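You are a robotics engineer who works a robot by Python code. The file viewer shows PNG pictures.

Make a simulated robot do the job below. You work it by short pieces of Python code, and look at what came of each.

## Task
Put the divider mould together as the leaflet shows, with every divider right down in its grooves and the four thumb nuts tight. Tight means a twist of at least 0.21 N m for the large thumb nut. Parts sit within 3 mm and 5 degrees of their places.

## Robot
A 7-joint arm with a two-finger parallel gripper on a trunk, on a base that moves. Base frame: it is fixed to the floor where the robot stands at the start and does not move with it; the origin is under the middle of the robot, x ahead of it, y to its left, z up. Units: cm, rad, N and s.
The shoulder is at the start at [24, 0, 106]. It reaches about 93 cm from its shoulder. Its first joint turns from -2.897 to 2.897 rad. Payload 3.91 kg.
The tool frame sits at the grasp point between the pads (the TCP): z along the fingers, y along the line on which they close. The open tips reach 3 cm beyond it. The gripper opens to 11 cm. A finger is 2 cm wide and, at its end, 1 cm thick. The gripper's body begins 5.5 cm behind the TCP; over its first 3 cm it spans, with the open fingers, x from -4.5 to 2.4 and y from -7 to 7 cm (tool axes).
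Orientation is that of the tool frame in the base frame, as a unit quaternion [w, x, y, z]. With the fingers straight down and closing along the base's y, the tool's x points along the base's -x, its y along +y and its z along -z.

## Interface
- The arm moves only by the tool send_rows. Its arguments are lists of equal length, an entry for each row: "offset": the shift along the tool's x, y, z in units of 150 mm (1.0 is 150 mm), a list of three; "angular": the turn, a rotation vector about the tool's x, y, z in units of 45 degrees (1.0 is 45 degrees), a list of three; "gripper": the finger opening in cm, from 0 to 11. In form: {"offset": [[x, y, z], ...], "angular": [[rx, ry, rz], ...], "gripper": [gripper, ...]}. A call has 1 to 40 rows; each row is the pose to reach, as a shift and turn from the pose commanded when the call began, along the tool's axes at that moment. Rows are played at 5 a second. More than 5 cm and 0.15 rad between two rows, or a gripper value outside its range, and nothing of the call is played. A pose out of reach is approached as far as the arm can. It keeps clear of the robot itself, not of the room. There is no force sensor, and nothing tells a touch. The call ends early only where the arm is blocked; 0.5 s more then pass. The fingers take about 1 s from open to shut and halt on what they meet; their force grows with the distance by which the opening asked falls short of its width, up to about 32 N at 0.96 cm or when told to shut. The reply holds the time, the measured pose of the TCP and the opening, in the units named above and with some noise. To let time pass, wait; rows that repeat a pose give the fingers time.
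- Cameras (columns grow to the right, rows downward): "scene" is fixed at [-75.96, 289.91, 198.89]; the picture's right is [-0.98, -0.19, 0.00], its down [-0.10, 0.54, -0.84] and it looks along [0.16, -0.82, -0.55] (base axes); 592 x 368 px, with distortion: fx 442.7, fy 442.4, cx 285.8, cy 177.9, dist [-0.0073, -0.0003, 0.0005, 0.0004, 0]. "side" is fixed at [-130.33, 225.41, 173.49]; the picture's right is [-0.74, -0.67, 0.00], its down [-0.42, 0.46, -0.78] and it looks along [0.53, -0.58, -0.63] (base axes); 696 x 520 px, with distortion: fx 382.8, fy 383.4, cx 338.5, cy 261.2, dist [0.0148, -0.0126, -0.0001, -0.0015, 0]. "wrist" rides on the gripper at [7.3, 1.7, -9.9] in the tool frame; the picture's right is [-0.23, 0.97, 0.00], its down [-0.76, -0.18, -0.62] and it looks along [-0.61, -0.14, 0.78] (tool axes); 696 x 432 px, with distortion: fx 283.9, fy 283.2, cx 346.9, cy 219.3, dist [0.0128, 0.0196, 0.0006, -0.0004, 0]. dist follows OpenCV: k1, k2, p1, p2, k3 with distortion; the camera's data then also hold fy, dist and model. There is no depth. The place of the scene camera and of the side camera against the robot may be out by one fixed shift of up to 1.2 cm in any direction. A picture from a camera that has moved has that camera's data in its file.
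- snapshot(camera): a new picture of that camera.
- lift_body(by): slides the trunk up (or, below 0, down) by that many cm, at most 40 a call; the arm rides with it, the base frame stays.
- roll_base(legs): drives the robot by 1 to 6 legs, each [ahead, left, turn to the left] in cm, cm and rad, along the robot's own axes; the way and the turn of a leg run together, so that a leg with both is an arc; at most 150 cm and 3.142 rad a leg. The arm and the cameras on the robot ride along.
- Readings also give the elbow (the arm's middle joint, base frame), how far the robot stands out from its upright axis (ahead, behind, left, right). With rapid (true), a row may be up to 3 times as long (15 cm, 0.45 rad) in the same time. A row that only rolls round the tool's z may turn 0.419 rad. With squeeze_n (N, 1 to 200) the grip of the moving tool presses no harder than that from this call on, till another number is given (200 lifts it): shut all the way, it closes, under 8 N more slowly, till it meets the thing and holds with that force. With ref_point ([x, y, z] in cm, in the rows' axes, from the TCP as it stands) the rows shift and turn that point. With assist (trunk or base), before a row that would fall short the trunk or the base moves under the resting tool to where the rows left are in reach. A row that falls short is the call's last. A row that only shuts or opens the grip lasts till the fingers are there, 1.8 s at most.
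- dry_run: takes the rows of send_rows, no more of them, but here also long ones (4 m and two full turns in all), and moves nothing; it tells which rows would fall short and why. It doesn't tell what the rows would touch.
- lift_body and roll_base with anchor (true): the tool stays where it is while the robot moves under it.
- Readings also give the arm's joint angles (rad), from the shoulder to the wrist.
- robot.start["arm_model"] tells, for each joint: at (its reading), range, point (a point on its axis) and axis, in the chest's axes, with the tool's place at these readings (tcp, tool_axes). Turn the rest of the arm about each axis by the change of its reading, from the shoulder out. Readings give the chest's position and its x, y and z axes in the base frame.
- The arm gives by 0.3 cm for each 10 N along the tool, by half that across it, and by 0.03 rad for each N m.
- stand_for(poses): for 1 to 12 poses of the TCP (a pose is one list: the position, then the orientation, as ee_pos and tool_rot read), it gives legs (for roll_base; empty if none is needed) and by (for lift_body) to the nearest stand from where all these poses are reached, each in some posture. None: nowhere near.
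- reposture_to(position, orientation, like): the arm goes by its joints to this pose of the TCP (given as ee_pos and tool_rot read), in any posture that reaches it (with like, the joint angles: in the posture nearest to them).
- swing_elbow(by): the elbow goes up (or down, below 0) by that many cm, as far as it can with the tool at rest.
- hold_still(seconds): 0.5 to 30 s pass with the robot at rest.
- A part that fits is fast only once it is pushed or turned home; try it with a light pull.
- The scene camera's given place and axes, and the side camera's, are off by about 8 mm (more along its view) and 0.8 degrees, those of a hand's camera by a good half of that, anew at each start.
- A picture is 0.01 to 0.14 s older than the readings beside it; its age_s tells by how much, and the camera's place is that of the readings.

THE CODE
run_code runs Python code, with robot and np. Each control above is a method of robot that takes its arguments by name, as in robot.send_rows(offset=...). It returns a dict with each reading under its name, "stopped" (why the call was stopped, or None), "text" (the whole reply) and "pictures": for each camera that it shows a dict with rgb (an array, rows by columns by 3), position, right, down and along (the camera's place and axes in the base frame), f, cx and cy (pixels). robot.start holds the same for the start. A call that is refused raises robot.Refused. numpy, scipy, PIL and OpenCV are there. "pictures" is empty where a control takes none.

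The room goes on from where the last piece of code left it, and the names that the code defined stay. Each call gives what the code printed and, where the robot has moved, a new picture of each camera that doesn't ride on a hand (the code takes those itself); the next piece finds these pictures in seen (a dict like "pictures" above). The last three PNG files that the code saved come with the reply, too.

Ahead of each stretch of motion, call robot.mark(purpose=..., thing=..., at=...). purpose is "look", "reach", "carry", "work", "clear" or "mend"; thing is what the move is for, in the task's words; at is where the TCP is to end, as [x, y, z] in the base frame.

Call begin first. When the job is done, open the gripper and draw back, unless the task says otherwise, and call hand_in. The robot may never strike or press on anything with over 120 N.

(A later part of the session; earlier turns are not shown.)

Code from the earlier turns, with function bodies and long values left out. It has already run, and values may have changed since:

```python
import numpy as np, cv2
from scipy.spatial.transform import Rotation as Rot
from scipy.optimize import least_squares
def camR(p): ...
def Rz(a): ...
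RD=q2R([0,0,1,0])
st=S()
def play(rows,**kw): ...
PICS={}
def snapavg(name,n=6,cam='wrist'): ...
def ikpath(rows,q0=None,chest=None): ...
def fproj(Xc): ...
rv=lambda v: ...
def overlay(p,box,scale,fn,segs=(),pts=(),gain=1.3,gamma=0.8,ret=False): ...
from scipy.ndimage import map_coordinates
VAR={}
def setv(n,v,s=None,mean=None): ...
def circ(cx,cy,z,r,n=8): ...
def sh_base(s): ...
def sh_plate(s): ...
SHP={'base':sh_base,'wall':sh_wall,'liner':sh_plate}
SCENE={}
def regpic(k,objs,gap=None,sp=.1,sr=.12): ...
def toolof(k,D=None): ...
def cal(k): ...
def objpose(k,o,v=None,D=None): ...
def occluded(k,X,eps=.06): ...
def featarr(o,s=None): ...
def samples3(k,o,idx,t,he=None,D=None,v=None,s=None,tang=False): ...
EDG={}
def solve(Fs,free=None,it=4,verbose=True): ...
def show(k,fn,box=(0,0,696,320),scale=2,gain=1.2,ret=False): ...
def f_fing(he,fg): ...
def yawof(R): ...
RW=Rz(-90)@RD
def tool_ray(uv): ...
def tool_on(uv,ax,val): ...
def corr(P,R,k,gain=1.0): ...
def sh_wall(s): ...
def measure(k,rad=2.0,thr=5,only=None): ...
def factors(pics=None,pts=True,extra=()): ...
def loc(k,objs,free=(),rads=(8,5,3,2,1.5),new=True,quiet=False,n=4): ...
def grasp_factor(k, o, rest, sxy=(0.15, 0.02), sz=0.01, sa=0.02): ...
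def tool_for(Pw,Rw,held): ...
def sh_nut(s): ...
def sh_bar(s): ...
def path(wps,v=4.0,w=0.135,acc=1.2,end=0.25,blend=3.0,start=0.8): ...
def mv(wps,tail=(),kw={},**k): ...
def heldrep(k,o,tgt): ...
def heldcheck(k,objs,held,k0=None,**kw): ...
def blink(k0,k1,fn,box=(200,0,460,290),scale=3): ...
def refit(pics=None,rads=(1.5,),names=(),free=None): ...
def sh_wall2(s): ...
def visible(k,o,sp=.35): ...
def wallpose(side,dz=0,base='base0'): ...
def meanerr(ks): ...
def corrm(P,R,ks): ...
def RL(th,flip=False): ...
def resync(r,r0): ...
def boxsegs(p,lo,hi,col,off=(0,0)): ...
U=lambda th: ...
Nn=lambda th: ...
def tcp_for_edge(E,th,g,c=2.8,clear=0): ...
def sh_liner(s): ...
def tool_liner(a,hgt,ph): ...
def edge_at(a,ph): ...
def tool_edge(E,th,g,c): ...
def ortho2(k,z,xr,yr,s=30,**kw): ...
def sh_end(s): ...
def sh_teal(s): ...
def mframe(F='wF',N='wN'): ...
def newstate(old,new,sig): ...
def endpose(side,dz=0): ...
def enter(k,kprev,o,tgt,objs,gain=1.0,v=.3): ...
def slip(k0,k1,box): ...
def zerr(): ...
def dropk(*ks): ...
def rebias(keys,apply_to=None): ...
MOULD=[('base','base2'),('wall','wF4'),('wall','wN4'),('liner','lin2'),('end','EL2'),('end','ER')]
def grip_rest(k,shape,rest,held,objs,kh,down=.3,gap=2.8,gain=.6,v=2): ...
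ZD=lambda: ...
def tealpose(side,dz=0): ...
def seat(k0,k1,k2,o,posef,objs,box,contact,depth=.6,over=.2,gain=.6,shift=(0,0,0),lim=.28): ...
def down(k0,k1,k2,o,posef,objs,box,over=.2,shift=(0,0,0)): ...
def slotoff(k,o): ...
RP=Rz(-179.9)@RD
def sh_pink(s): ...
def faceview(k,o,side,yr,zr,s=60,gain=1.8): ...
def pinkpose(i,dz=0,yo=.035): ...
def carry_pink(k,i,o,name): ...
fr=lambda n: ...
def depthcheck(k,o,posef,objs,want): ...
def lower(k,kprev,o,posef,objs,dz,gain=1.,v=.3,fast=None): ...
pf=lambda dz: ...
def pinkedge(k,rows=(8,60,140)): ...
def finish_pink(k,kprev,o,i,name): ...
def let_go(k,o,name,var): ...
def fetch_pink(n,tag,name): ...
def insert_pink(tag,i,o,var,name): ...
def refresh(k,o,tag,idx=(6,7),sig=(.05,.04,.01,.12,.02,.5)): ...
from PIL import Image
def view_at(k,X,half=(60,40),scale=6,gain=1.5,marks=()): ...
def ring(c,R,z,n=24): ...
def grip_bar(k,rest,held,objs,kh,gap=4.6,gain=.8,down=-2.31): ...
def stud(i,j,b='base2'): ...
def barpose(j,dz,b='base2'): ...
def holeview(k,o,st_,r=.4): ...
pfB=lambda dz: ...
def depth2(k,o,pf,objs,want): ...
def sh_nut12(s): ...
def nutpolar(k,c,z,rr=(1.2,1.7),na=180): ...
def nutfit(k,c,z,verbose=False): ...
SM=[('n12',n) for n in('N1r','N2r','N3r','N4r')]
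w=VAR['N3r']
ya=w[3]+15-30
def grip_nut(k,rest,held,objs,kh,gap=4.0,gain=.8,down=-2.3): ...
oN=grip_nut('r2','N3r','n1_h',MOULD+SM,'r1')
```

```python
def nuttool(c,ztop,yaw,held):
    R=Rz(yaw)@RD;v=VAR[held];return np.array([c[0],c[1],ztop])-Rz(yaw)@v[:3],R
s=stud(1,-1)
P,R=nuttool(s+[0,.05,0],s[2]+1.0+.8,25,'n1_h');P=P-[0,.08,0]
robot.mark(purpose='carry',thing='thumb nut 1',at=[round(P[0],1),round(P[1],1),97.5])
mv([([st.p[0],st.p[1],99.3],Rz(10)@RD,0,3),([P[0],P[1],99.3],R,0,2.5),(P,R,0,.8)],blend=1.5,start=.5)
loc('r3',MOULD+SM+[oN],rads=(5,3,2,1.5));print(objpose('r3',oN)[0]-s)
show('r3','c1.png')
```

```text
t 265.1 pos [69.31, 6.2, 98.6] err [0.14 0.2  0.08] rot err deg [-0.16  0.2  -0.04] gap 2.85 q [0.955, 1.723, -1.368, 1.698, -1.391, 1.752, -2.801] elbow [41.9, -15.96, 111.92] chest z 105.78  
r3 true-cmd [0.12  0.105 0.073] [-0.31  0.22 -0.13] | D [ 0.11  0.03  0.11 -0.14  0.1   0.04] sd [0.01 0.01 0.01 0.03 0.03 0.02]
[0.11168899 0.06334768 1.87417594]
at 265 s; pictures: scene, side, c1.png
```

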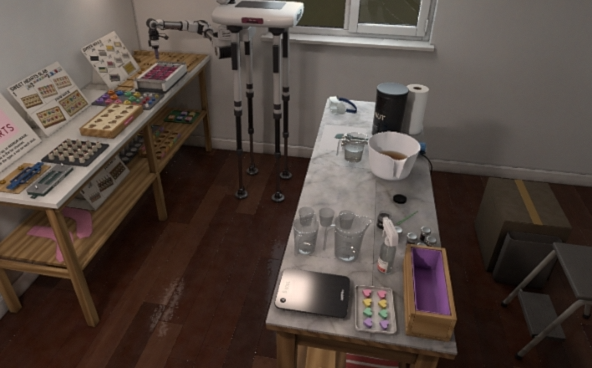

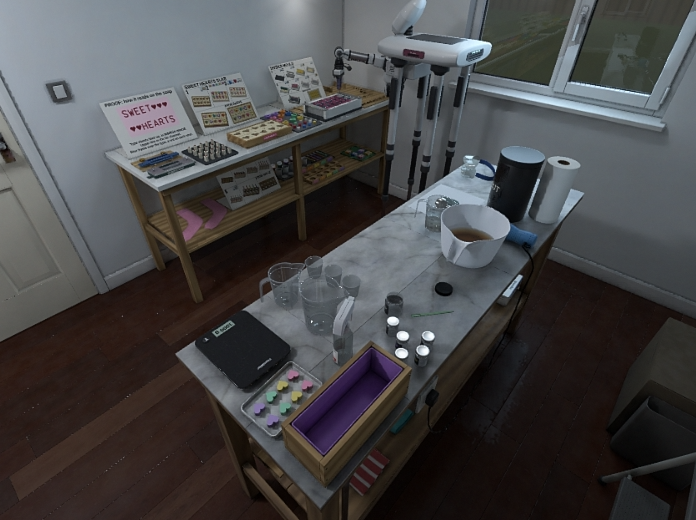

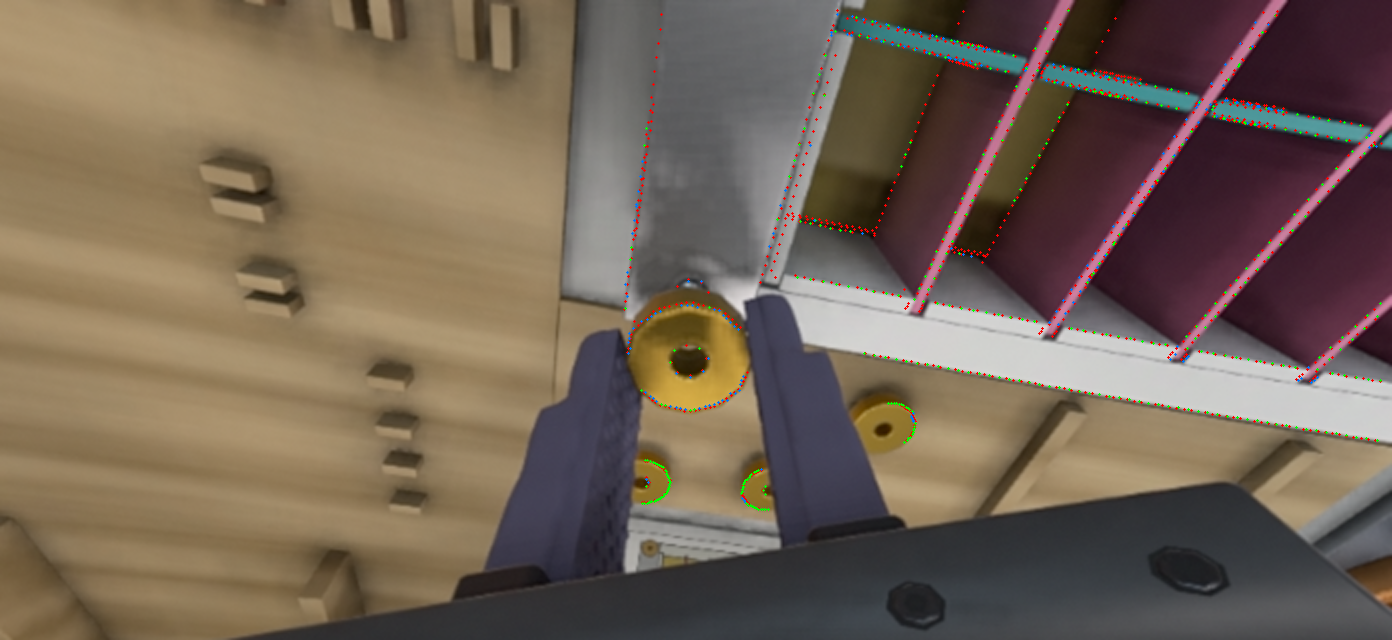

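```python
def sh_stud(s):
    r0,r=s;F=circ(0,0,0,r0,12)
    for sd in(-1,1):F.append(((0,0,-.15),(0,0,-.8),sd*r,0));F.append(((0,0,-.8),(0,0,-1.45),sd*r,0))
    return F,[((-.3,-.3,-1.5),(.3,.3,0))]
SHP['stud']=sh_stud;setv('S_stud',[.305,.385],[.03,.02])
for nm,(i,j) in dict(FR=(1,-1),NR=(-1,-1),FL=(1,1),NL=(-1,1)).items():setv('s'+nm,[*stud(i,j),0,0,0],[.15,.15,.05,.001,.001,.001])
def sh_base_ns(s):
    F,B=sh_base(s);return F[:8],B
SHP['bas0']=sh_base_ns;setv('S_bas0',VAR['S_base'],[1e-4]*7)
# stud top and size from the views through the bar holes
for k,o,sn in(('p4',('bar','b1_h','tool'),'sFL'),('q3',('bar','b2_h','tool'),'sFR'),('q4',('bar','b2_h','tool'),'sFR')):
    pass
def renew(tag,names):
    fr=[]
    for j,(s,n) in enumerate(MOULD):
        b=n.split('#')[0]
        if b in names:
            n2=b+'#'+tag;setv(n2,VAR[n],names[b]);MOULD[j]=('bas0' if s=='base' else s,n2);fr.append(n2)
    return fr
t_=[.001]*2
fr=renew('r',{'base2':[.1,.1,.01,.2]+t_,'wF4':[.05,.2,.01,.2]+t_,'wN4':[.05,.2,.01,.2]+t_,'ER':[.1,.25,.03,.4,.3,1],'B2':[.1,.15,.06,.5,.05,.05],'TN':[.05,.1,.01,.15,.02,.5],'TF':[.05,.1,.01,.15,.02,.5],
  **{f'P{i}':[.08,.1,.01,.3,.05,1] for i in range(6)}})
STUDS=[('stud','s'+n) for n in('FR','NR','FL','NL')]
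ks=['q6','r1','r2','r3']
for k in ks:
    extra=[o for o in SCENE[k] if o[0]=='n12'];SCENE[k]=MOULD+STUDS+extra
for rad in(4,3,2,1.5):
    for k in ks:measure(k,rad)
    SD=solve(factors(ks),free=lambda n:n in fr or n in['D_'+k for k in ks] or n in('sFR','S_stud'),it=3,verbose=False)
for n in fr+['sFR','S_stud']+['D_'+k for k in ks]:
    if n in SD:print(n,VAR[n].round(3),SD[n].round(3))
print(objpose('r3',oN)[0]-VAR['sFR'][:3])
s=VAR['sFR'][:3]
a=view_at('r3',s-[0,0,1],(40,30),9,1.3,marks=ring(s,.39,93.07,24)+ring(s,.39,s[2],24));b=view_at('q6',s,(40,30),9,1.3,marks=ring(s,.305,s[2],24))
c=view_at('r1',s,(40,30),9,1.3,marks=ring(s,.305,s[2],24));d=view_at('r2',s,(80,60),4.5,1.3,marks=ring(s,.305,s[2],24))
Image.fromarray(np.vstack([np.hstack([a,b]),np.hstack([c,d])])).save('c2.png');show('r3','c1.png')
```

```text
base2#r [59.423 23.427 86.911  0.535  0.    -0.   ] [0.1   0.015 0.01  0.08  0.001 0.001]
wF4#r [68.983 23.46  92.565  0.47  -0.    -0.024] [0.01  0.013 0.008 0.039 0.001 0.001]
wN4#r [ 49.867  23.359  92.58  180.564  -0.     -0.058] [0.024 0.054 0.01  0.083 0.001 0.001]
ER#r [ 59.53    7.657  92.566 -91.165  -0.59   -0.392] [0.015 0.017 0.021 0.121 0.276 0.987]
TN#r [56.671 23.23  92.496  0.409 -0.063  0.598] [0.016 0.026 0.01  0.064 0.02  0.487]
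TF#r [62.336 23.418 92.493  0.38   0.006  0.619] [0.011 0.016 0.008 0.043 0.019 0.098]
P3#r [59.479 25.439 92.494 90.453  0.004 -0.857] [0.017 0.024 0.01  0.135 0.049 0.822]
P2#r [59.493 21.146 92.495 90.442 -0.006 -0.259] [0.012 0.021 0.01  0.112 0.049 0.148]
P4#r [59.45  29.718 92.493 90.342 -0.    -0.864] [0.08  0.032 0.01  0.26  0.049 0.937]
P5#r [59.308 33.982 92.494 90.288  0.001 -0.738] [0.08  0.045 0.01  0.276 0.049 0.95 ]
P1#r [59.511 16.902 92.494 90.319 -0.    -0.317] [0.011 0.019 0.01  0.107 0.049 0.176]
P0#r [59.596 12.622 92.493 90.325  0.009 -0.172] [0.011 0.018 0.01  0.118 0.049 0.199]
B2#r [ 59.507   5.983  92.951 -89.354  -0.019  -0.   ] [0.007 0.014 0.019 0.074 0.049 0.05 ]
sFR [69.046  5.982 94.525 -0.     0.     0.   ] [0.008 0.013 0.043 0.001 0.001 0.001]
S_stud [0.297 0.411] [0.004 0.004]
D_q6 [ 0.073 -0.174  0.02  -0.036  0.233 -0.043] [0.008 0.012 0.016 0.037 0.046 0.033]
D_r1 [-0.017  0.156 -0.021 -0.248  0.002 -0.075] [0.006 0.007 0.01  0.054 0.052 0.03 ]
D_r2 [ 0.08  -0.091 -0.055 -0.294  0.054 -0.071] [0.006 0.005 0.011 0.051 0.048 0.032]
D_r3 [ 0.126 -0.001  0.102 -0.021  0.105  0.076] [0.013 0.011 0.017 0.048 0.042 0.036]
[0.12913192 0.04738445 1.89652747]
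at 265 s; pictures: c2.png, c1.png
```

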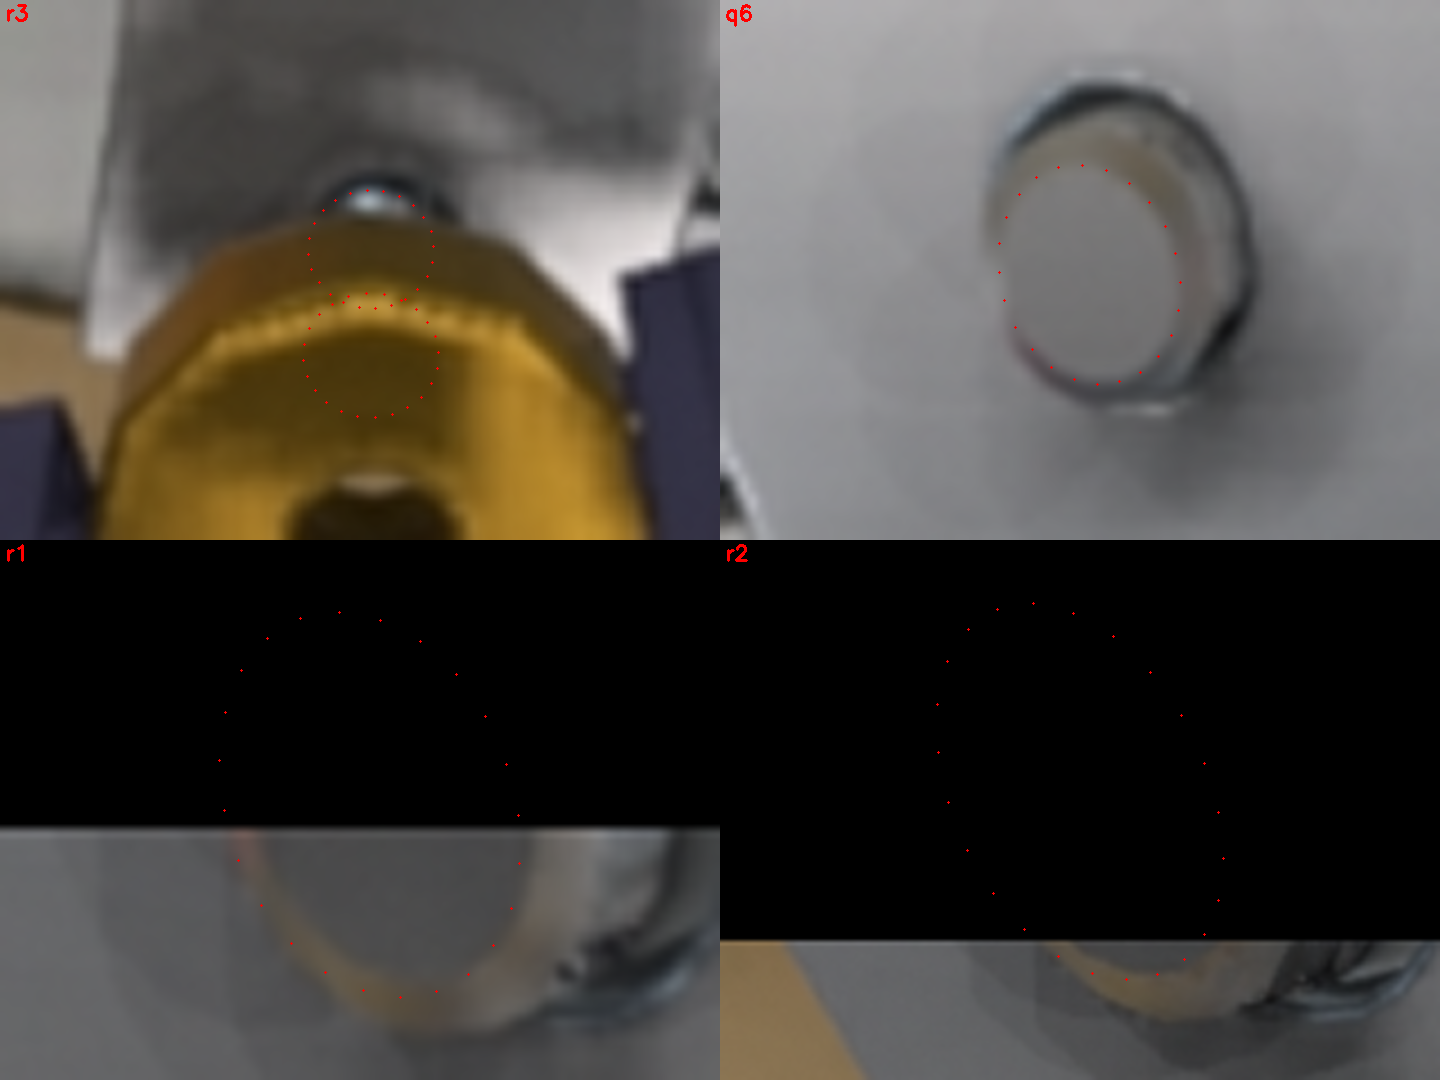

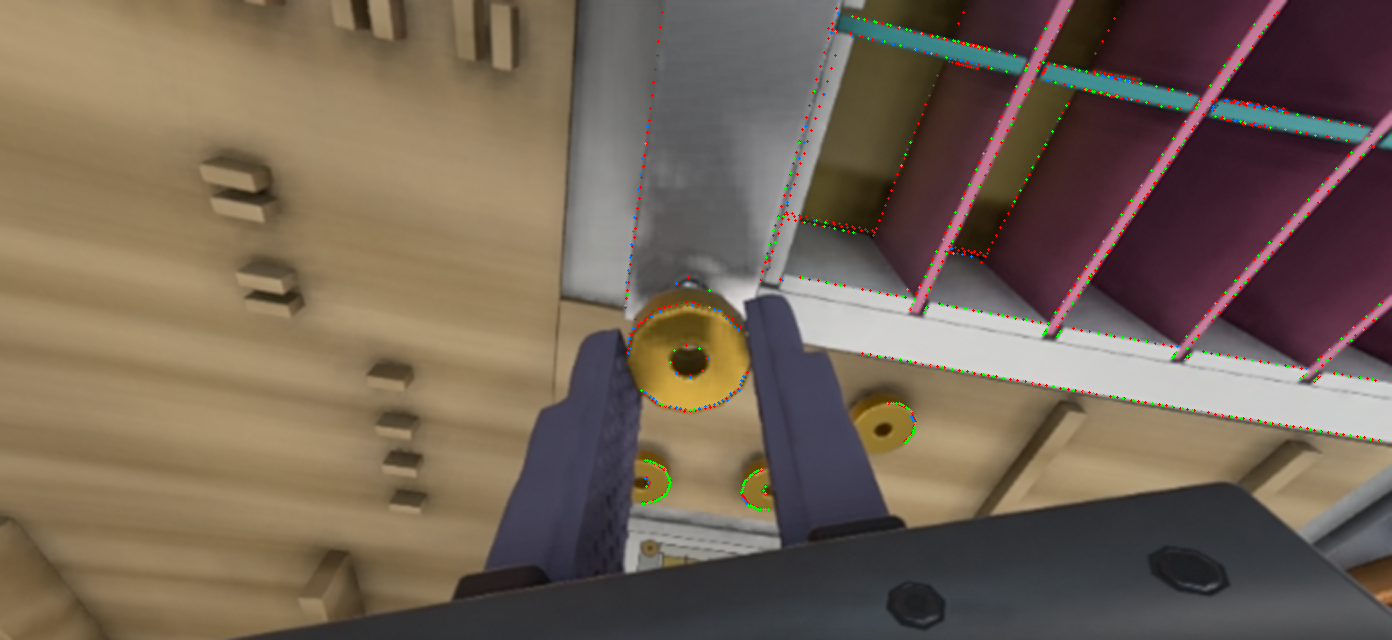

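```python
VAR['sFR'][1]+=.02;VAR['sFR'][2]=94.55
ALL=lambda:MOULD+STUDS+SM
def nutrep(k,o,sn,new=True,rads=(4,3,2,1.5)):
    loc(k,ALL()+[o],rads=rads,quiet=True,new=new);P,R=objpose(k,o);s=VAR[sn][:3]
    print(k,'nut-stud',(P-s)[:2].round(3),'nut top z',P[2].round(3),'sunk',round(s[2]+.96-P[2],3),'| true-cmd',PICS[k]['err'][0].round(3),PICS[k]['err'][1].round(2),'D',VAR['D_'+k].round(2));return P-s
loc('r3',ALL()+[oN],new=False,rads=(2,1.5))
s=VAR['sFR'][:3]
P,R=nuttool(s,s[2]+.96-.35,25,'n1_h');P,R=corr(P,R,'r3',.85)
mv([([P[0],P[1],st.p[2]-.2],R,0,.3),(P,R,0,.25)],start=.3,blend=.1,end=.15)
nutrep('r4',oN,'sFR');show('r4','c1.png');print(slip('r3','r4',(315,145,372,205)))
```

```text
r3 true-cmd [0.131 0.08  0.058] [-0.18  0.21 -0.11] | D [ 0.12  0.    0.1  -0.01  0.09  0.07] sd [0.01 0.01 0.01 0.03 0.03 0.02]
t 266.6 pos [68.97, 6.04, 97.23] err [-0.08  0.06 -0.04] rot err deg [ 0.31 -0.3  -0.27] gap 2.72 q [0.974, 1.7, -1.379, 1.728, -1.41, 1.728, -2.796] elbow [41.05, -16.26, 111.0] chest z 105.78  
r4 nut-stud [-0.146 -0.086] nut top z 95.161 sunk 0.349 | true-cmd [-0.043 -0.033  0.051] [ 0.21 -0.05 -0.2 ] D [ 0.09 -0.02  0.06 -0.03  0.09  0.06]
(np.float64(0.14), np.float64(1.35), 0.63)
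at 267 s; pictures: scene, side, c1.png
```

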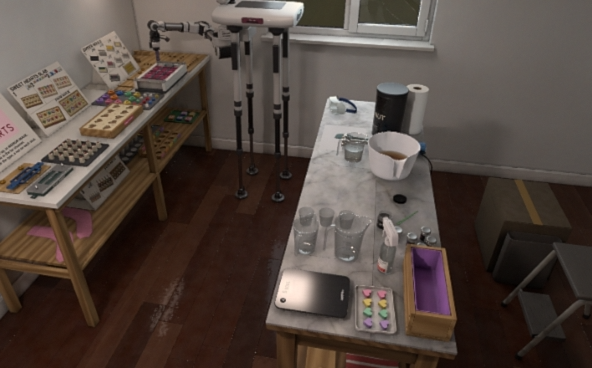

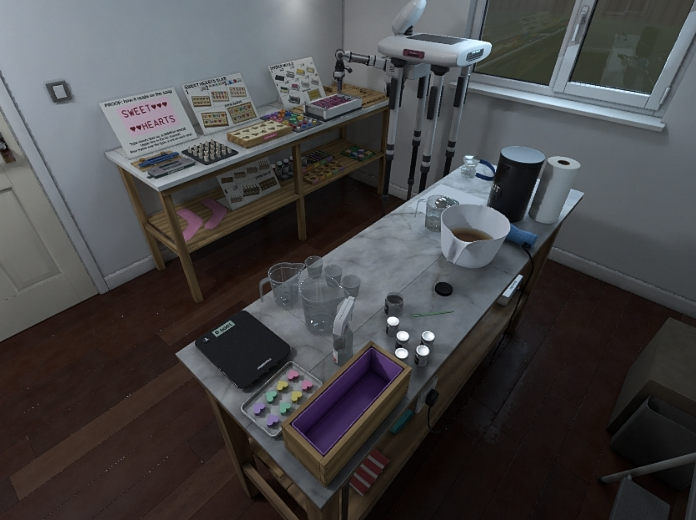

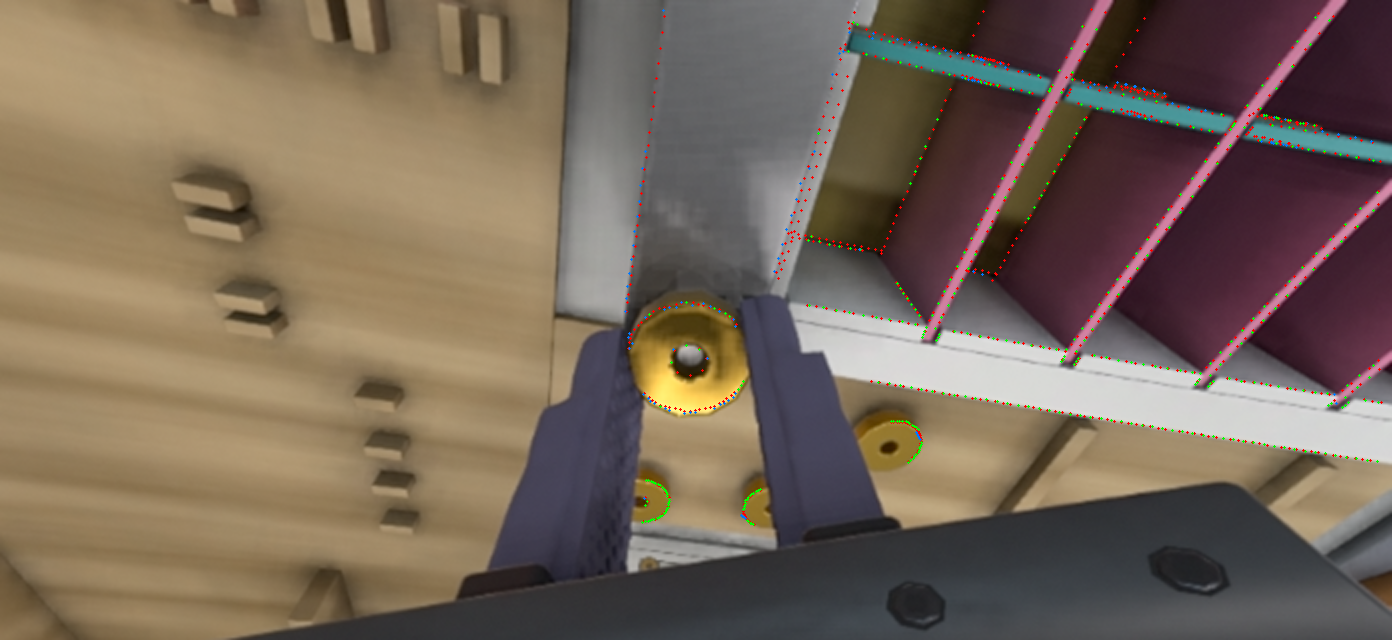

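```python
setv('n1_h2',VAR['n1_h'],[.2,.05,.2,3,10,10]);o2=('n12','n1_h2','tool')
loc('r4',ALL()+[o2],['n1_h2'],new=False,rads=(4,3,2,1.5))
setv('n1_h3',VAR['n1_h'],[.2,.05,.2,3,10,10]);o3=('n12','n1_h3','tool')
loc('r3',ALL()+[o3],['n1_h3'],new=False,rads=(4,3,2,1.5))
a=overlay(PICS['r3'],(305,135,385,215),9,'x.png',gain=1.3,ret=True);b=overlay(PICS['r4'],(305,135,385,215),9,'x.png',gain=1.3,ret=True)
Image.fromarray(np.hstack([np.array(a),np.array(b)])).save('c1.png')
s=VAR['sFR'][:3]
show('r4','c2.png',(305,135,385,215),9)
Image.fromarray(view_at('r4',s+[0,0,.4],(40,40),9,1.3,marks=ring(s,.3,s[2],24))).save('c3.png')
```

```text
r4 true-cmd [-0.043 -0.033  0.05 ] [ 0.21 -0.05 -0.2 ] | D [ 0.09 -0.02  0.06 -0.03  0.09  0.06] sd [0.01 0.01 0.01 0.03 0.03 0.02]
   n1_h2 [-0.093 -0.025 -2.217 10.335  0.988 -6.025] sd [0.039 0.011 0.07  0.986 0.753 1.072]
r3 true-cmd [0.131 0.08  0.058] [-0.18  0.21 -0.11] | D [ 0.12  0.    0.1  -0.01  0.09  0.07] sd [0.01 0.01 0.01 0.03 0.03 0.02]
   n1_h3 [ 0.093 -0.05  -2.52  17.529  0.04   0.989] sd [0.029 0.008 0.052 0.808 0.494 0.618]
at 267 s; pictures: c1.png, c2.png, c3.png
```

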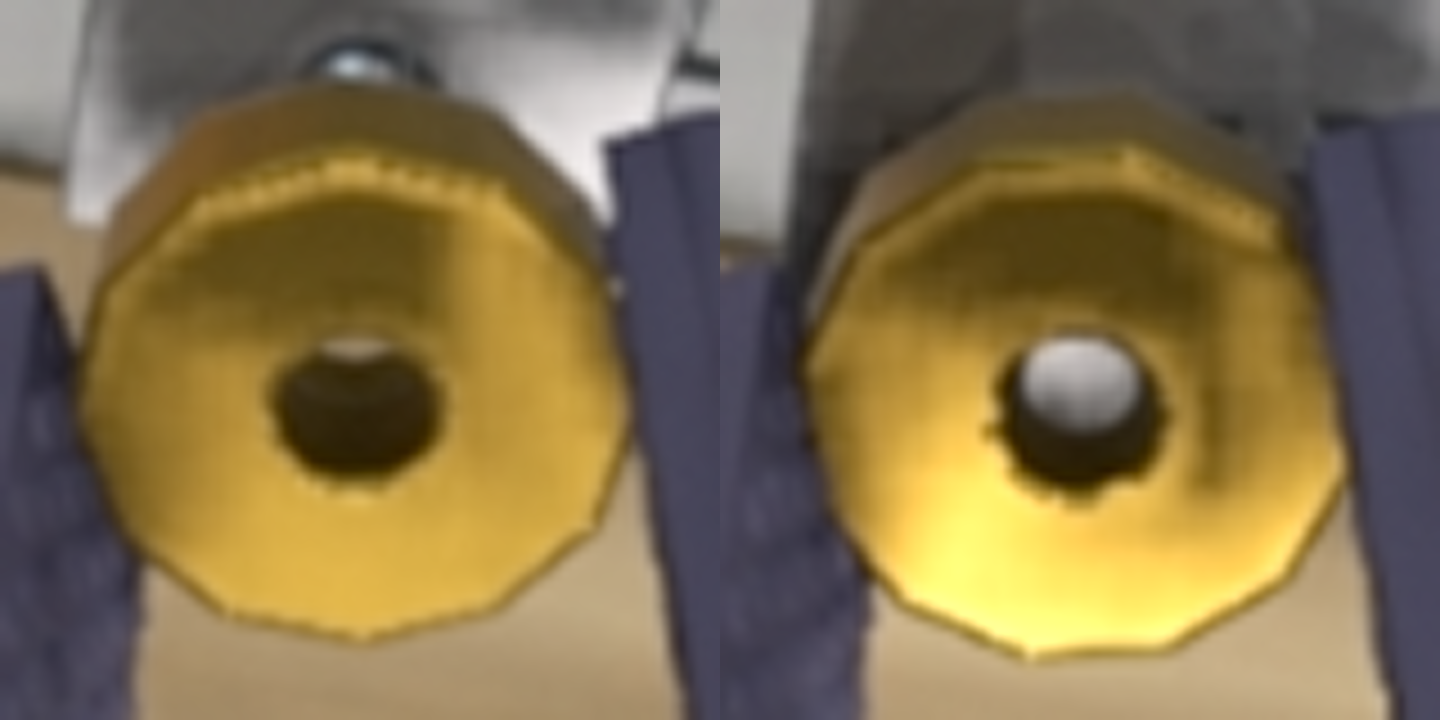

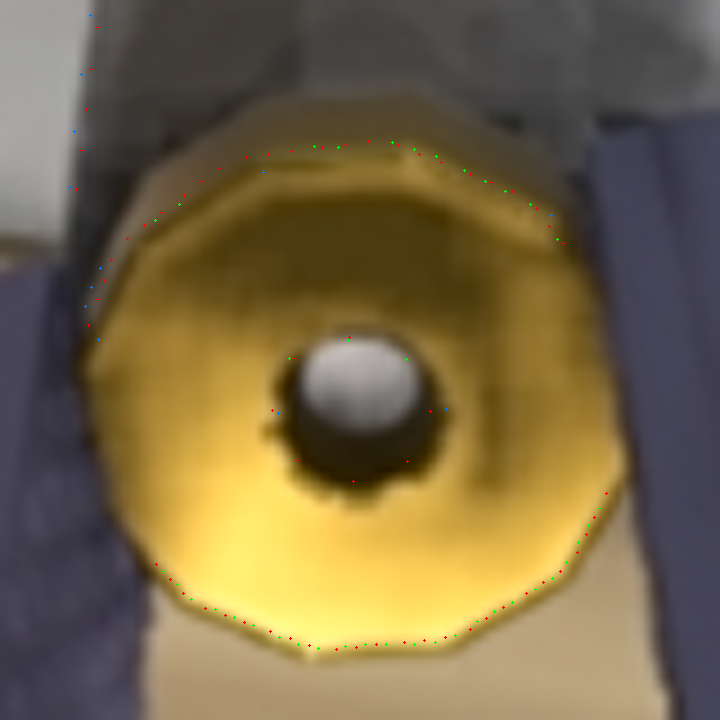

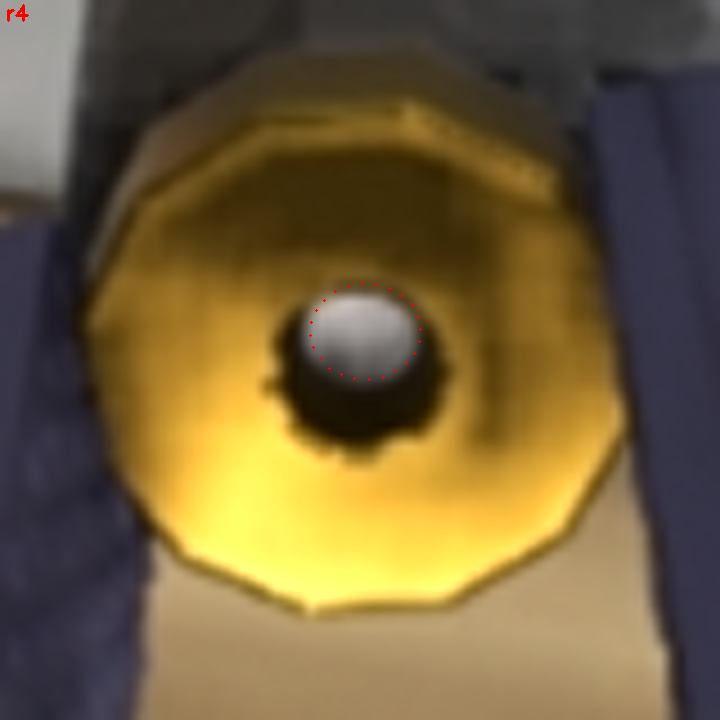

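```python
def nutzoom(ks,fn,box=(305,135,385,215),sc=8):
    Image.fromarray(np.hstack([np.array(overlay(PICS[k],box,sc,'x.png',gain=1.3,ret=True)) for k in ks])).save(fn)
mv([(st.p+[.10,.07,-.15],st.R,0,.1)],start=.1,end=.1)
nutrep('r5',oN,'sFR')
setv('n1_h2',VAR['n1_h2'],[.2,.05,.2,3,10,10]);loc('r5',ALL()+[o2],['n1_h2'],new=False,rads=(3,2,1.5))
nutzoom(['r4','r5'],'c1.png')
```

```text
t 267.2 pos [69.04, 6.06, 97.02] err [-0.11  0.01 -0.1 ] rot err deg [ 0.23  0.03 -0.27] gap 2.72 q [0.97, 1.7, -1.381, 1.723, -1.408, 1.731, -2.798] elbow [41.25, -16.26, 111.15] chest z 105.78  
r5 nut-stud [-0.137 -0.086] nut top z 95.116 sunk 0.394 | true-cmd [-0.126 -0.101  0.155] [ 0.18  0.18 -0.15] D [ 0.07  0.05 -0.02 -0.03  0.13  0.18]
r5 true-cmd [-0.126 -0.1    0.155] [ 0.18  0.17 -0.15] | D [ 0.07  0.05 -0.02 -0.03  0.13  0.17] sd [0.01 0.01 0.01 0.03 0.03 0.02]
   n1_h2 [ 0.007 -0.034 -2.381  6.919  0.234 -7.34 ] sd [0.041 0.01  0.073 0.931 0.781 1.124]
at 267 s; pictures: scene, side, c1.png
```

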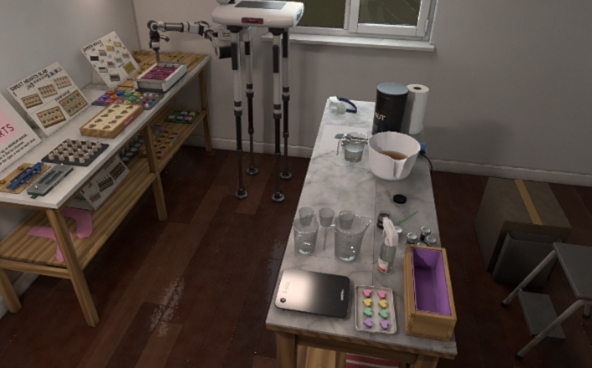

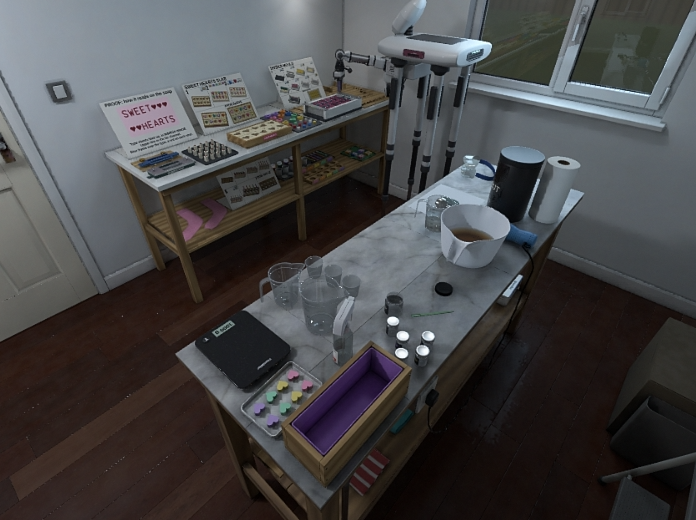

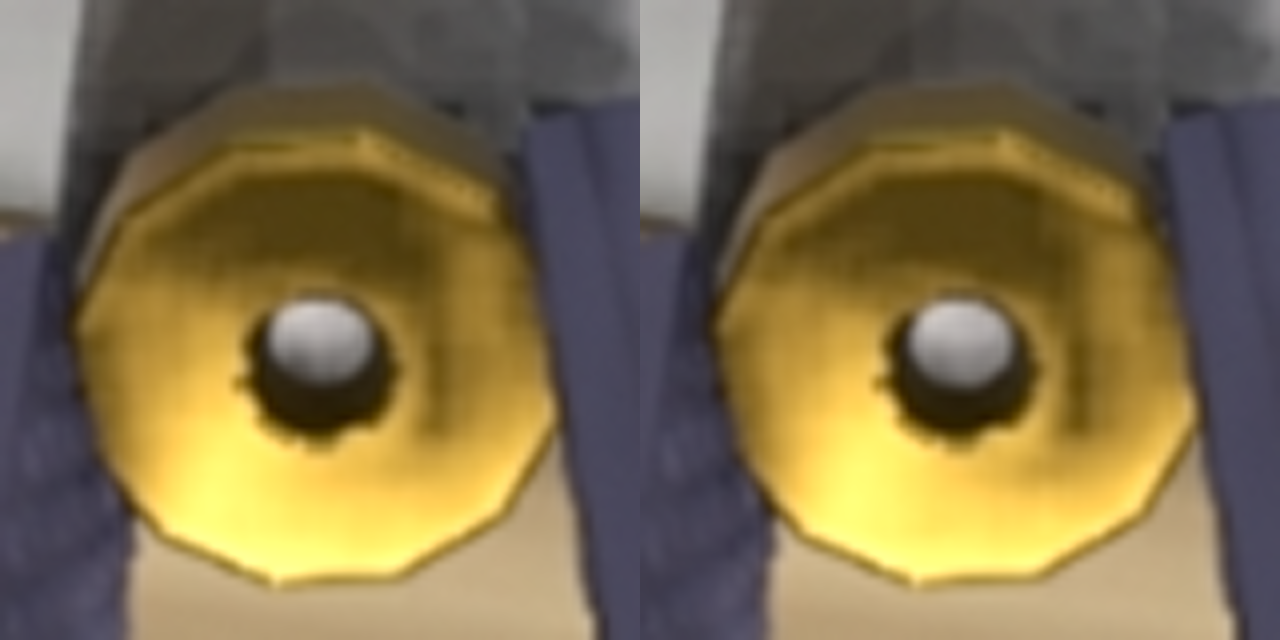

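```python
robot.mark(purpose='mend',thing='thumb nut 1',at=[round(float(x),1) for x in st.p])
play([(st.p,st.R,3.6)])
s=VAR['sFR'][:3];setv('nFR',[s[0],s[1],95.1,25+7,0,0],[.05,.05,.5,10,8,8]);oW=('n12','nFR')
loc('r6',ALL()+[oW],['nFR'],rads=(6,4,3,2,1.5))
nutzoom(['r3','r5','r6'],'c1.png',sc=6);show('r6','c2.png',(305,135,385,215),9)
```

```text
t 268.1 pos [69.09, 6.2, 97.02] err [-0.06  0.15 -0.1 ] rot err deg [ 0.12  0.01 -0.27] gap 3.6 q [0.965, 1.7, -1.384, 1.721, -1.41, 1.731, -2.794] elbow [41.44, -16.35, 111.18] chest z 105.78  
r6 true-cmd [-0.024  0.107  0.026] [-0.02  0.36 -0.1 ] | D [ 0.18  0.01  0.09 -0.11  0.33  0.2 ] sd [0.   0.01 0.01 0.03 0.03 0.02]
   nFR [69.092  5.965 95.097 29.641 -2.415  9.051] sd [0.021 0.007 0.037 0.848 0.466 0.4  ]
at 268 s; pictures: scene, side, c1.png, c2.png
```

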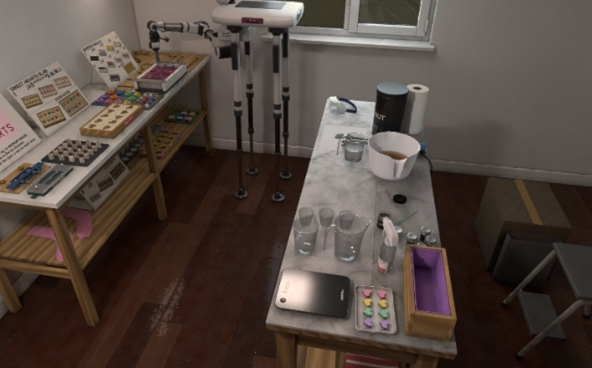

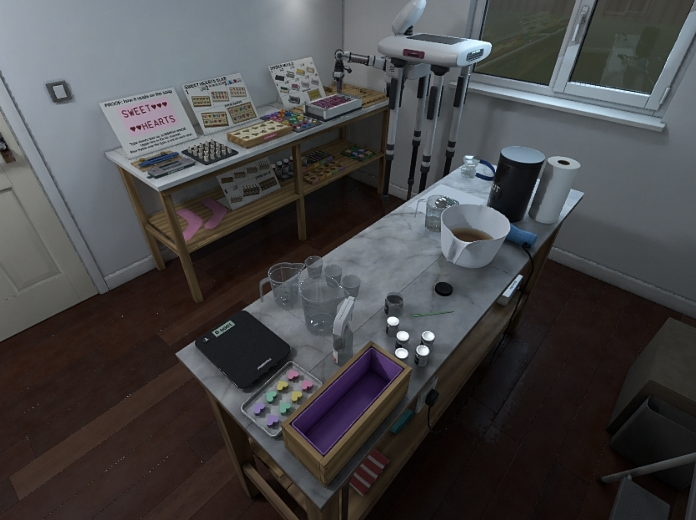

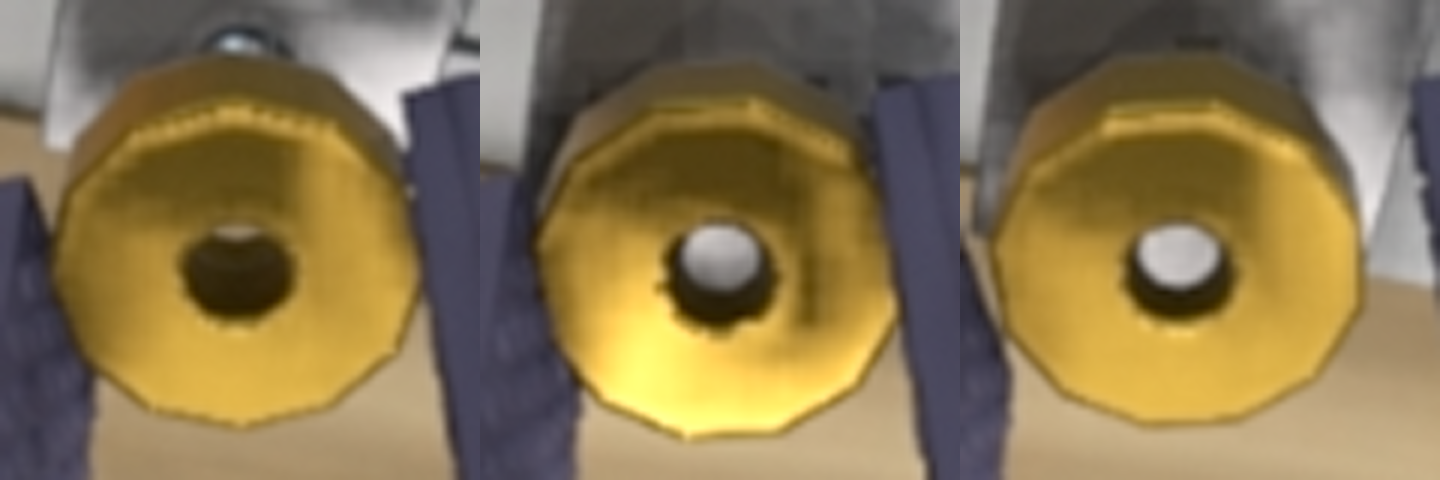

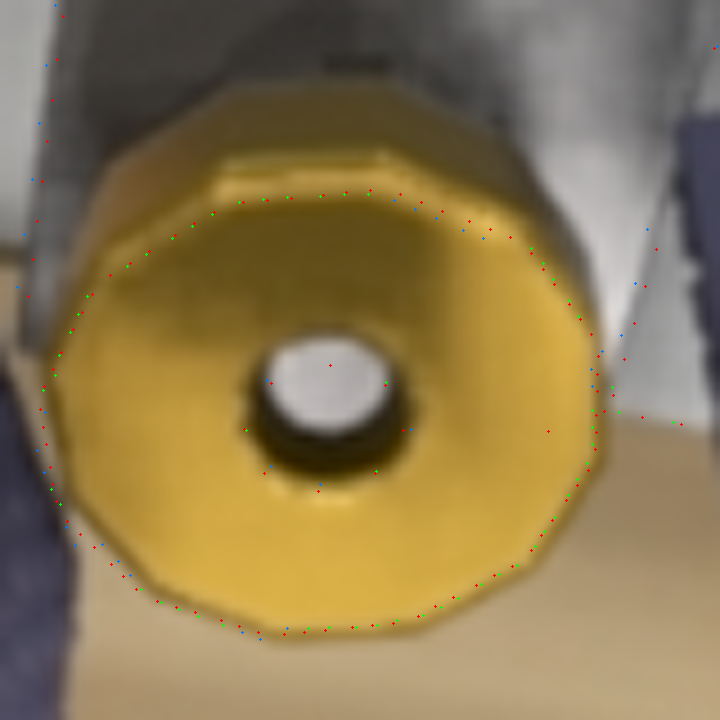

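```python
print(st.last['text'])
NG=dict(R=1.5,ch=.09,H=1.0)
def nutpts(x,C,g=NG):
    # silhouette samples of a level nut; x=(cx,cy,ztop,yaw); returns 3D points, 3D tangents, kind
    X=[];T=[];K=[]
    for i in range(12):
        a0,a1=np.radians(x[3]+30*i),np.radians(x[3]+30*i+30);A=g['R']*np.array([np.cos(a0),np.sin(a0),0]);B=g['R']*np.array([np.cos(a1),np.sin(a1),0])
        for t in(.15,.32,.5,.68,.85):
            X.append(A+(B-A)*t);T.append((B-A)/np.linalg.norm(B-A));K.append((a0+a1)/2)
    return np.array(X),np.array(T),np.array(K)
def nutsil(k,x0,fixxy=False,fixz=False,plot=None,useb=True,rads=(6,4,2.5,1.5),g=NG):
    p=cal(k);C=p['position'];Rc=camR(p);img=p.get('rgbf',p['rgb']).astype(np.float32);x=np.array(x0,float)
    sav=SCENE[k];SCENE[k]=[o for o in sav if o[0] not in('n12','nut','stud')]
    def geo(x,near=None):
        X,T,K=nutpts(x,C,g);d=C[:2]-x[:2];f=(np.cos(K)*d[0]+np.sin(K)*d[1]-g['R']*.966)/np.linalg.norm(C-x[:3])
        if near is None:near=f>0
        X=X+x[:3];X[:,2]-=np.where(near,g['H']-g['ch'],g['ch']);return X,T,near,f
    for rad in rads:
        X,T,near,f=geo(x);uv=fproj((X-C)@Rc);t=fproj((X+.01*T-C)@Rc)-uv;t/=np.linalg.norm(t,axis=1,keepdims=True);N=np.c_[-t[:,1],t[:,0]]
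        cen=fproj(((x[:3]-[0,0,.5])[None]-C)@Rc)[0];N*=np.sign(((uv-cen)*N).sum(1))[:,None]
        ss=np.arange(-rad-2,rad+2.01,.2);G=uv[:,None]+ss[None,:,None]*N[:,None]
        a=np.stack([map_coordinates(img[...,c],[G[...,1],G[...,0]],order=3,mode='nearest',prefilter=False) for c in range(3)],-1)
        y=(a[...,0]-a[...,2])/(a.sum(-1)+15);gr=np.zeros_like(y);gr[:,3:-3]=y[:,:-6]-y[:,6:];gr=gr*np.exp(-.5*(ss/rad)**2)*(np.abs(ss)<=rad)
        j=gr.argmax(1);ok=(gr.max(1)>.02)&(np.abs(ss[j])<rad-.1)&(np.abs(f)>.03)&~occluded(k,X)
        if not useb:ok&=~near
        U=uv+ss[j][:,None]*N;fi=[i for i in range(4) if not((fixxy and i<2)or(fixz and i==2))]
        def res(v):
            xx=x.copy();xx[fi]=v;Xn=geo(xx,near)[0];r=((fproj((Xn-C)@Rc)-U)*N).sum(1)[ok];return np.r_[r,(xx[2]-x0[2])/1.5]
        r=least_squares(res,x[fi],loss='soft_l1',f_scale=.4,x_scale=np.array([.05,.05,.1,2])[fi]);x[fi]=r.x
    SCENE[k]=sav
    if plot:
        X=geo(x,near)[0];uv=fproj((X-C)@Rc);overlay(PICS[k],(int(cen[0]-42),int(cen[1]-42),int(cen[0]+42),int(cen[1]+42)),8,plot,pts=[(u,(255,0,0)) for u in uv]+[(u,(0,255,0)) for u in U[ok]],gain=1.3)
    return x,np.std(r.fun),ok.sum()
def nutbest(k,x0,**kw):
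    pl=kw.pop('plot',None);out=[nutsil(k,[*x0[:3],x0[3]+d],**kw) for d in(-10,0,10)];b=min(out,key=lambda o:o[1]/np.sqrt(o[2]))
    if pl:kw['rads']=(1.5,);nutsil(k,b[0],plot=pl,**kw)
    return b
print(nutbest('r2',[*VAR['N3r'][:2],87.0,14],fixz=True,plot='c1.png'))
print(nutbest('r1',[*VAR['N3r'][:2],87.0,14],fixz=True))
print(nutbest('r1',[*VAR['N1r'][:2],87.0,-4],fixz=True,plot='c3.png'))
print(nutbest('r6',[*VAR['sFR'][:2],95.15,30],plot='c2.png'))
print(nutbest('r6',[*VAR['sFR'][:2],95.15,30],fixxy=True))
print(toolof('r6')[0],yawof(toolof('r6')[1]))
```

```text
t: 268.1
ee_pos: [69.09, 6.2, 97.02]
tool_rot: [0.002, -0.215, 0.977, 0.002]
finger_gap: 3.6
joint angles: [0.965, 1.7, -1.384, 1.721, -1.41, 1.731, -2.794]
elbow: [41.44, -16.35, 111.18]
joints allow a turn about the tool's z of: [5.934, -0.175]
trunk travel left (down, up): [-57.4, 10.8]
robot x, y, heading: [-5.79, 10.7, 0.004]
stands out: [79.9, 34.0, 34.0, 34.0]
chest position: [8.35, 10.8, 105.78]
chest axes: [[1.0, 0.0016, 0.0001], [-0.0016, 1.0, 0.0001], [-0.0001, -0.0001, 1.0]]
(array([76.22803343,  5.4455772 , 87.        , 16.37006459]), np.float64(0.15530763193685104), np.int64(41))
(array([76.22239139,  5.45806096, 87.        , 16.21354125]), np.float64(0.17180385562407288), np.int64(55))
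(array([76.46194051, 16.73455484, 87.        , -3.69948634]), np.float64(0.2889001054339501), np.int64(60))
(array([69.14514274,  5.99533615, 94.96024468, 31.44083926]), np.float64(0.24659743960866506), np.int64(60))
(array([69.04554671,  6.00155225, 95.11367157, 32.57760005]), np.float64(0.33995622914097284), np.int64(59))
[69.12949405  6.15730343 97.14803781] 24.988036554345836
at 268 s; pictures: c1.png, c3.png, c2.png
```

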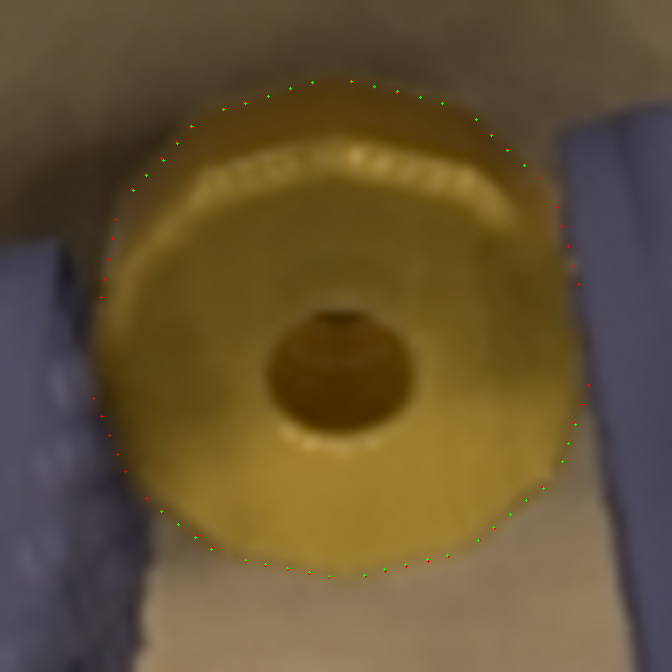

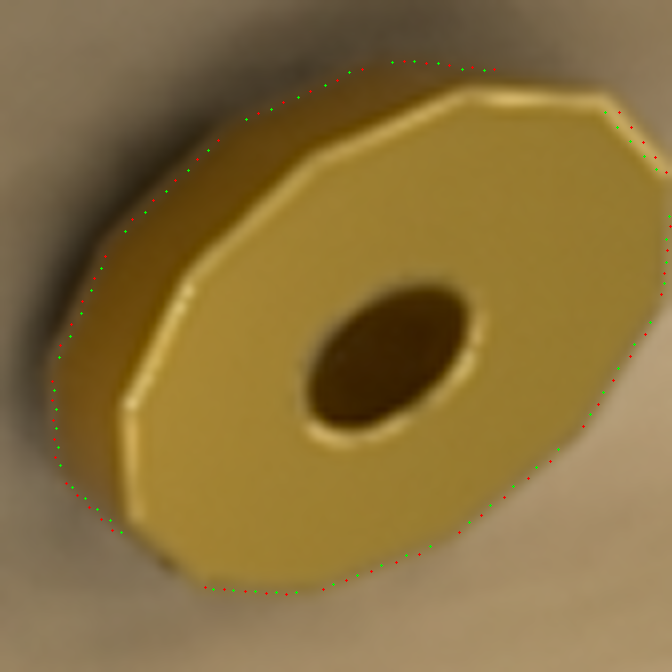

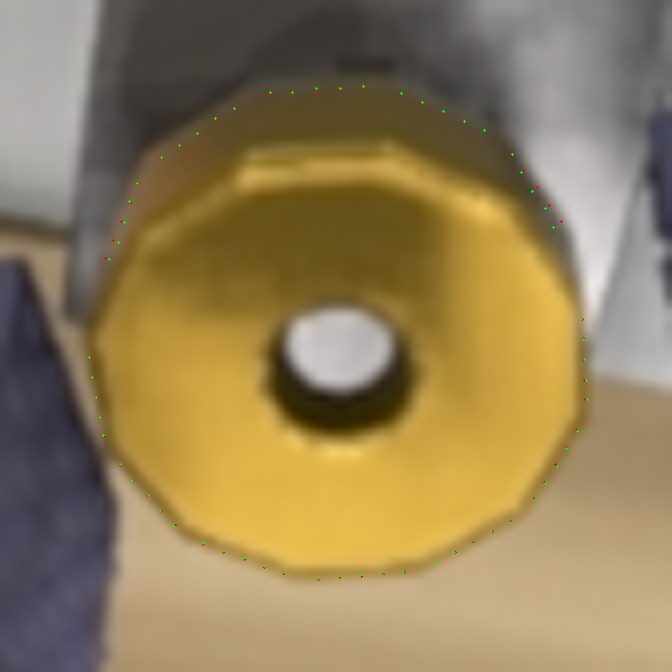

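```python
s=VAR['sFR'][:3];robot.mark(purpose='work',thing='thumb nut 1',at=[round(s[0],1),round(s[1],1),96.3])
Pt,Rt=toolof('r6');d=(s-Pt)*[1,1,0]
NY=31.5
mv([(st.p+.75*d,Rz(NY-15)@RD,3.6)],start=.4,end=.3)
def state(k,sn,z0,y0,new=True,plot=None):
    s=VAR[sn][:3];setv('ntmp',[s[0],s[1],z0,y0,0,0],[.01]*6)
    SHP['nblk']=lambda q:([((0,0,-.5),(.01,0,-.5),0,3)],sh_nut12(q)[1]+[((-1.1,-1.1,-1.05),(1.1,1.1,.05))]);VAR['S_nblk']=VAR['S_n12'].copy()
    loc(k,ALL()+[('nblk','ntmp')],rads=(4,3,2,1.5),quiet=True,new=new);SCENE[k]=ALL();[EDG.pop(q) for q in list(EDG) if q[0]==k and q[1][0]=='nblk']
    Pt,Rt=toolof(k);x,sd,n=nutbest(k,[s[0],s[1],z0,y0],fixxy=True,plot=plot);x2,sd2,n2=nutbest(k,x)
    ty=yawof(Rt);rel_=(x[3]-ty)%30-15
    print(k,'tool-stud',(Pt-s)[:2].round(3),'z',Pt[2].round(3),'yaw',round(ty,2),'| true-cmd',PICS[k]['err'][0].round(2),PICS[k]['err'][1].round(2),'D',VAR['D_'+k].round(2))
    print('    nut top',x[2].round(3),'flat-vs-pad',round(rel_,1),'sd',round(sd,2),n,'| free',(x2[:2]-s[:2]).round(2),x2[2].round(2),round(sd2,2))
    return Pt,Rt,x
Pt,Rt,x=state('r7','sFR',95.11,31.5,plot='c1.png')
```

```text
t 269.3 pos [68.97, 5.9, 97.09] err [-0.12 -0.03 -0.03] rot err deg [ 0.37 -0.18 -0.17] gap 3.6 q [0.974, 1.707, -1.389, 1.724, -1.403, 1.723, -2.649] elbow [41.18, -16.76, 111.51] chest z 105.78  
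r7 tool-stud [-0.004 -0.098] z 97.126 yaw 16.28 | true-cmd [-0.05 -0.03  0.  ] [ 0.23  0.05 -0.22] D [ 0.08 -0.1  -0.11 -0.11  0.23 -0.01]
    nut top 95.081 flat-vs-pad -0.3 sd 0.24 55 | free [ 0.06 -0.02] 94.99 0.14
at 269 s; pictures: scene, side, c1.png
```

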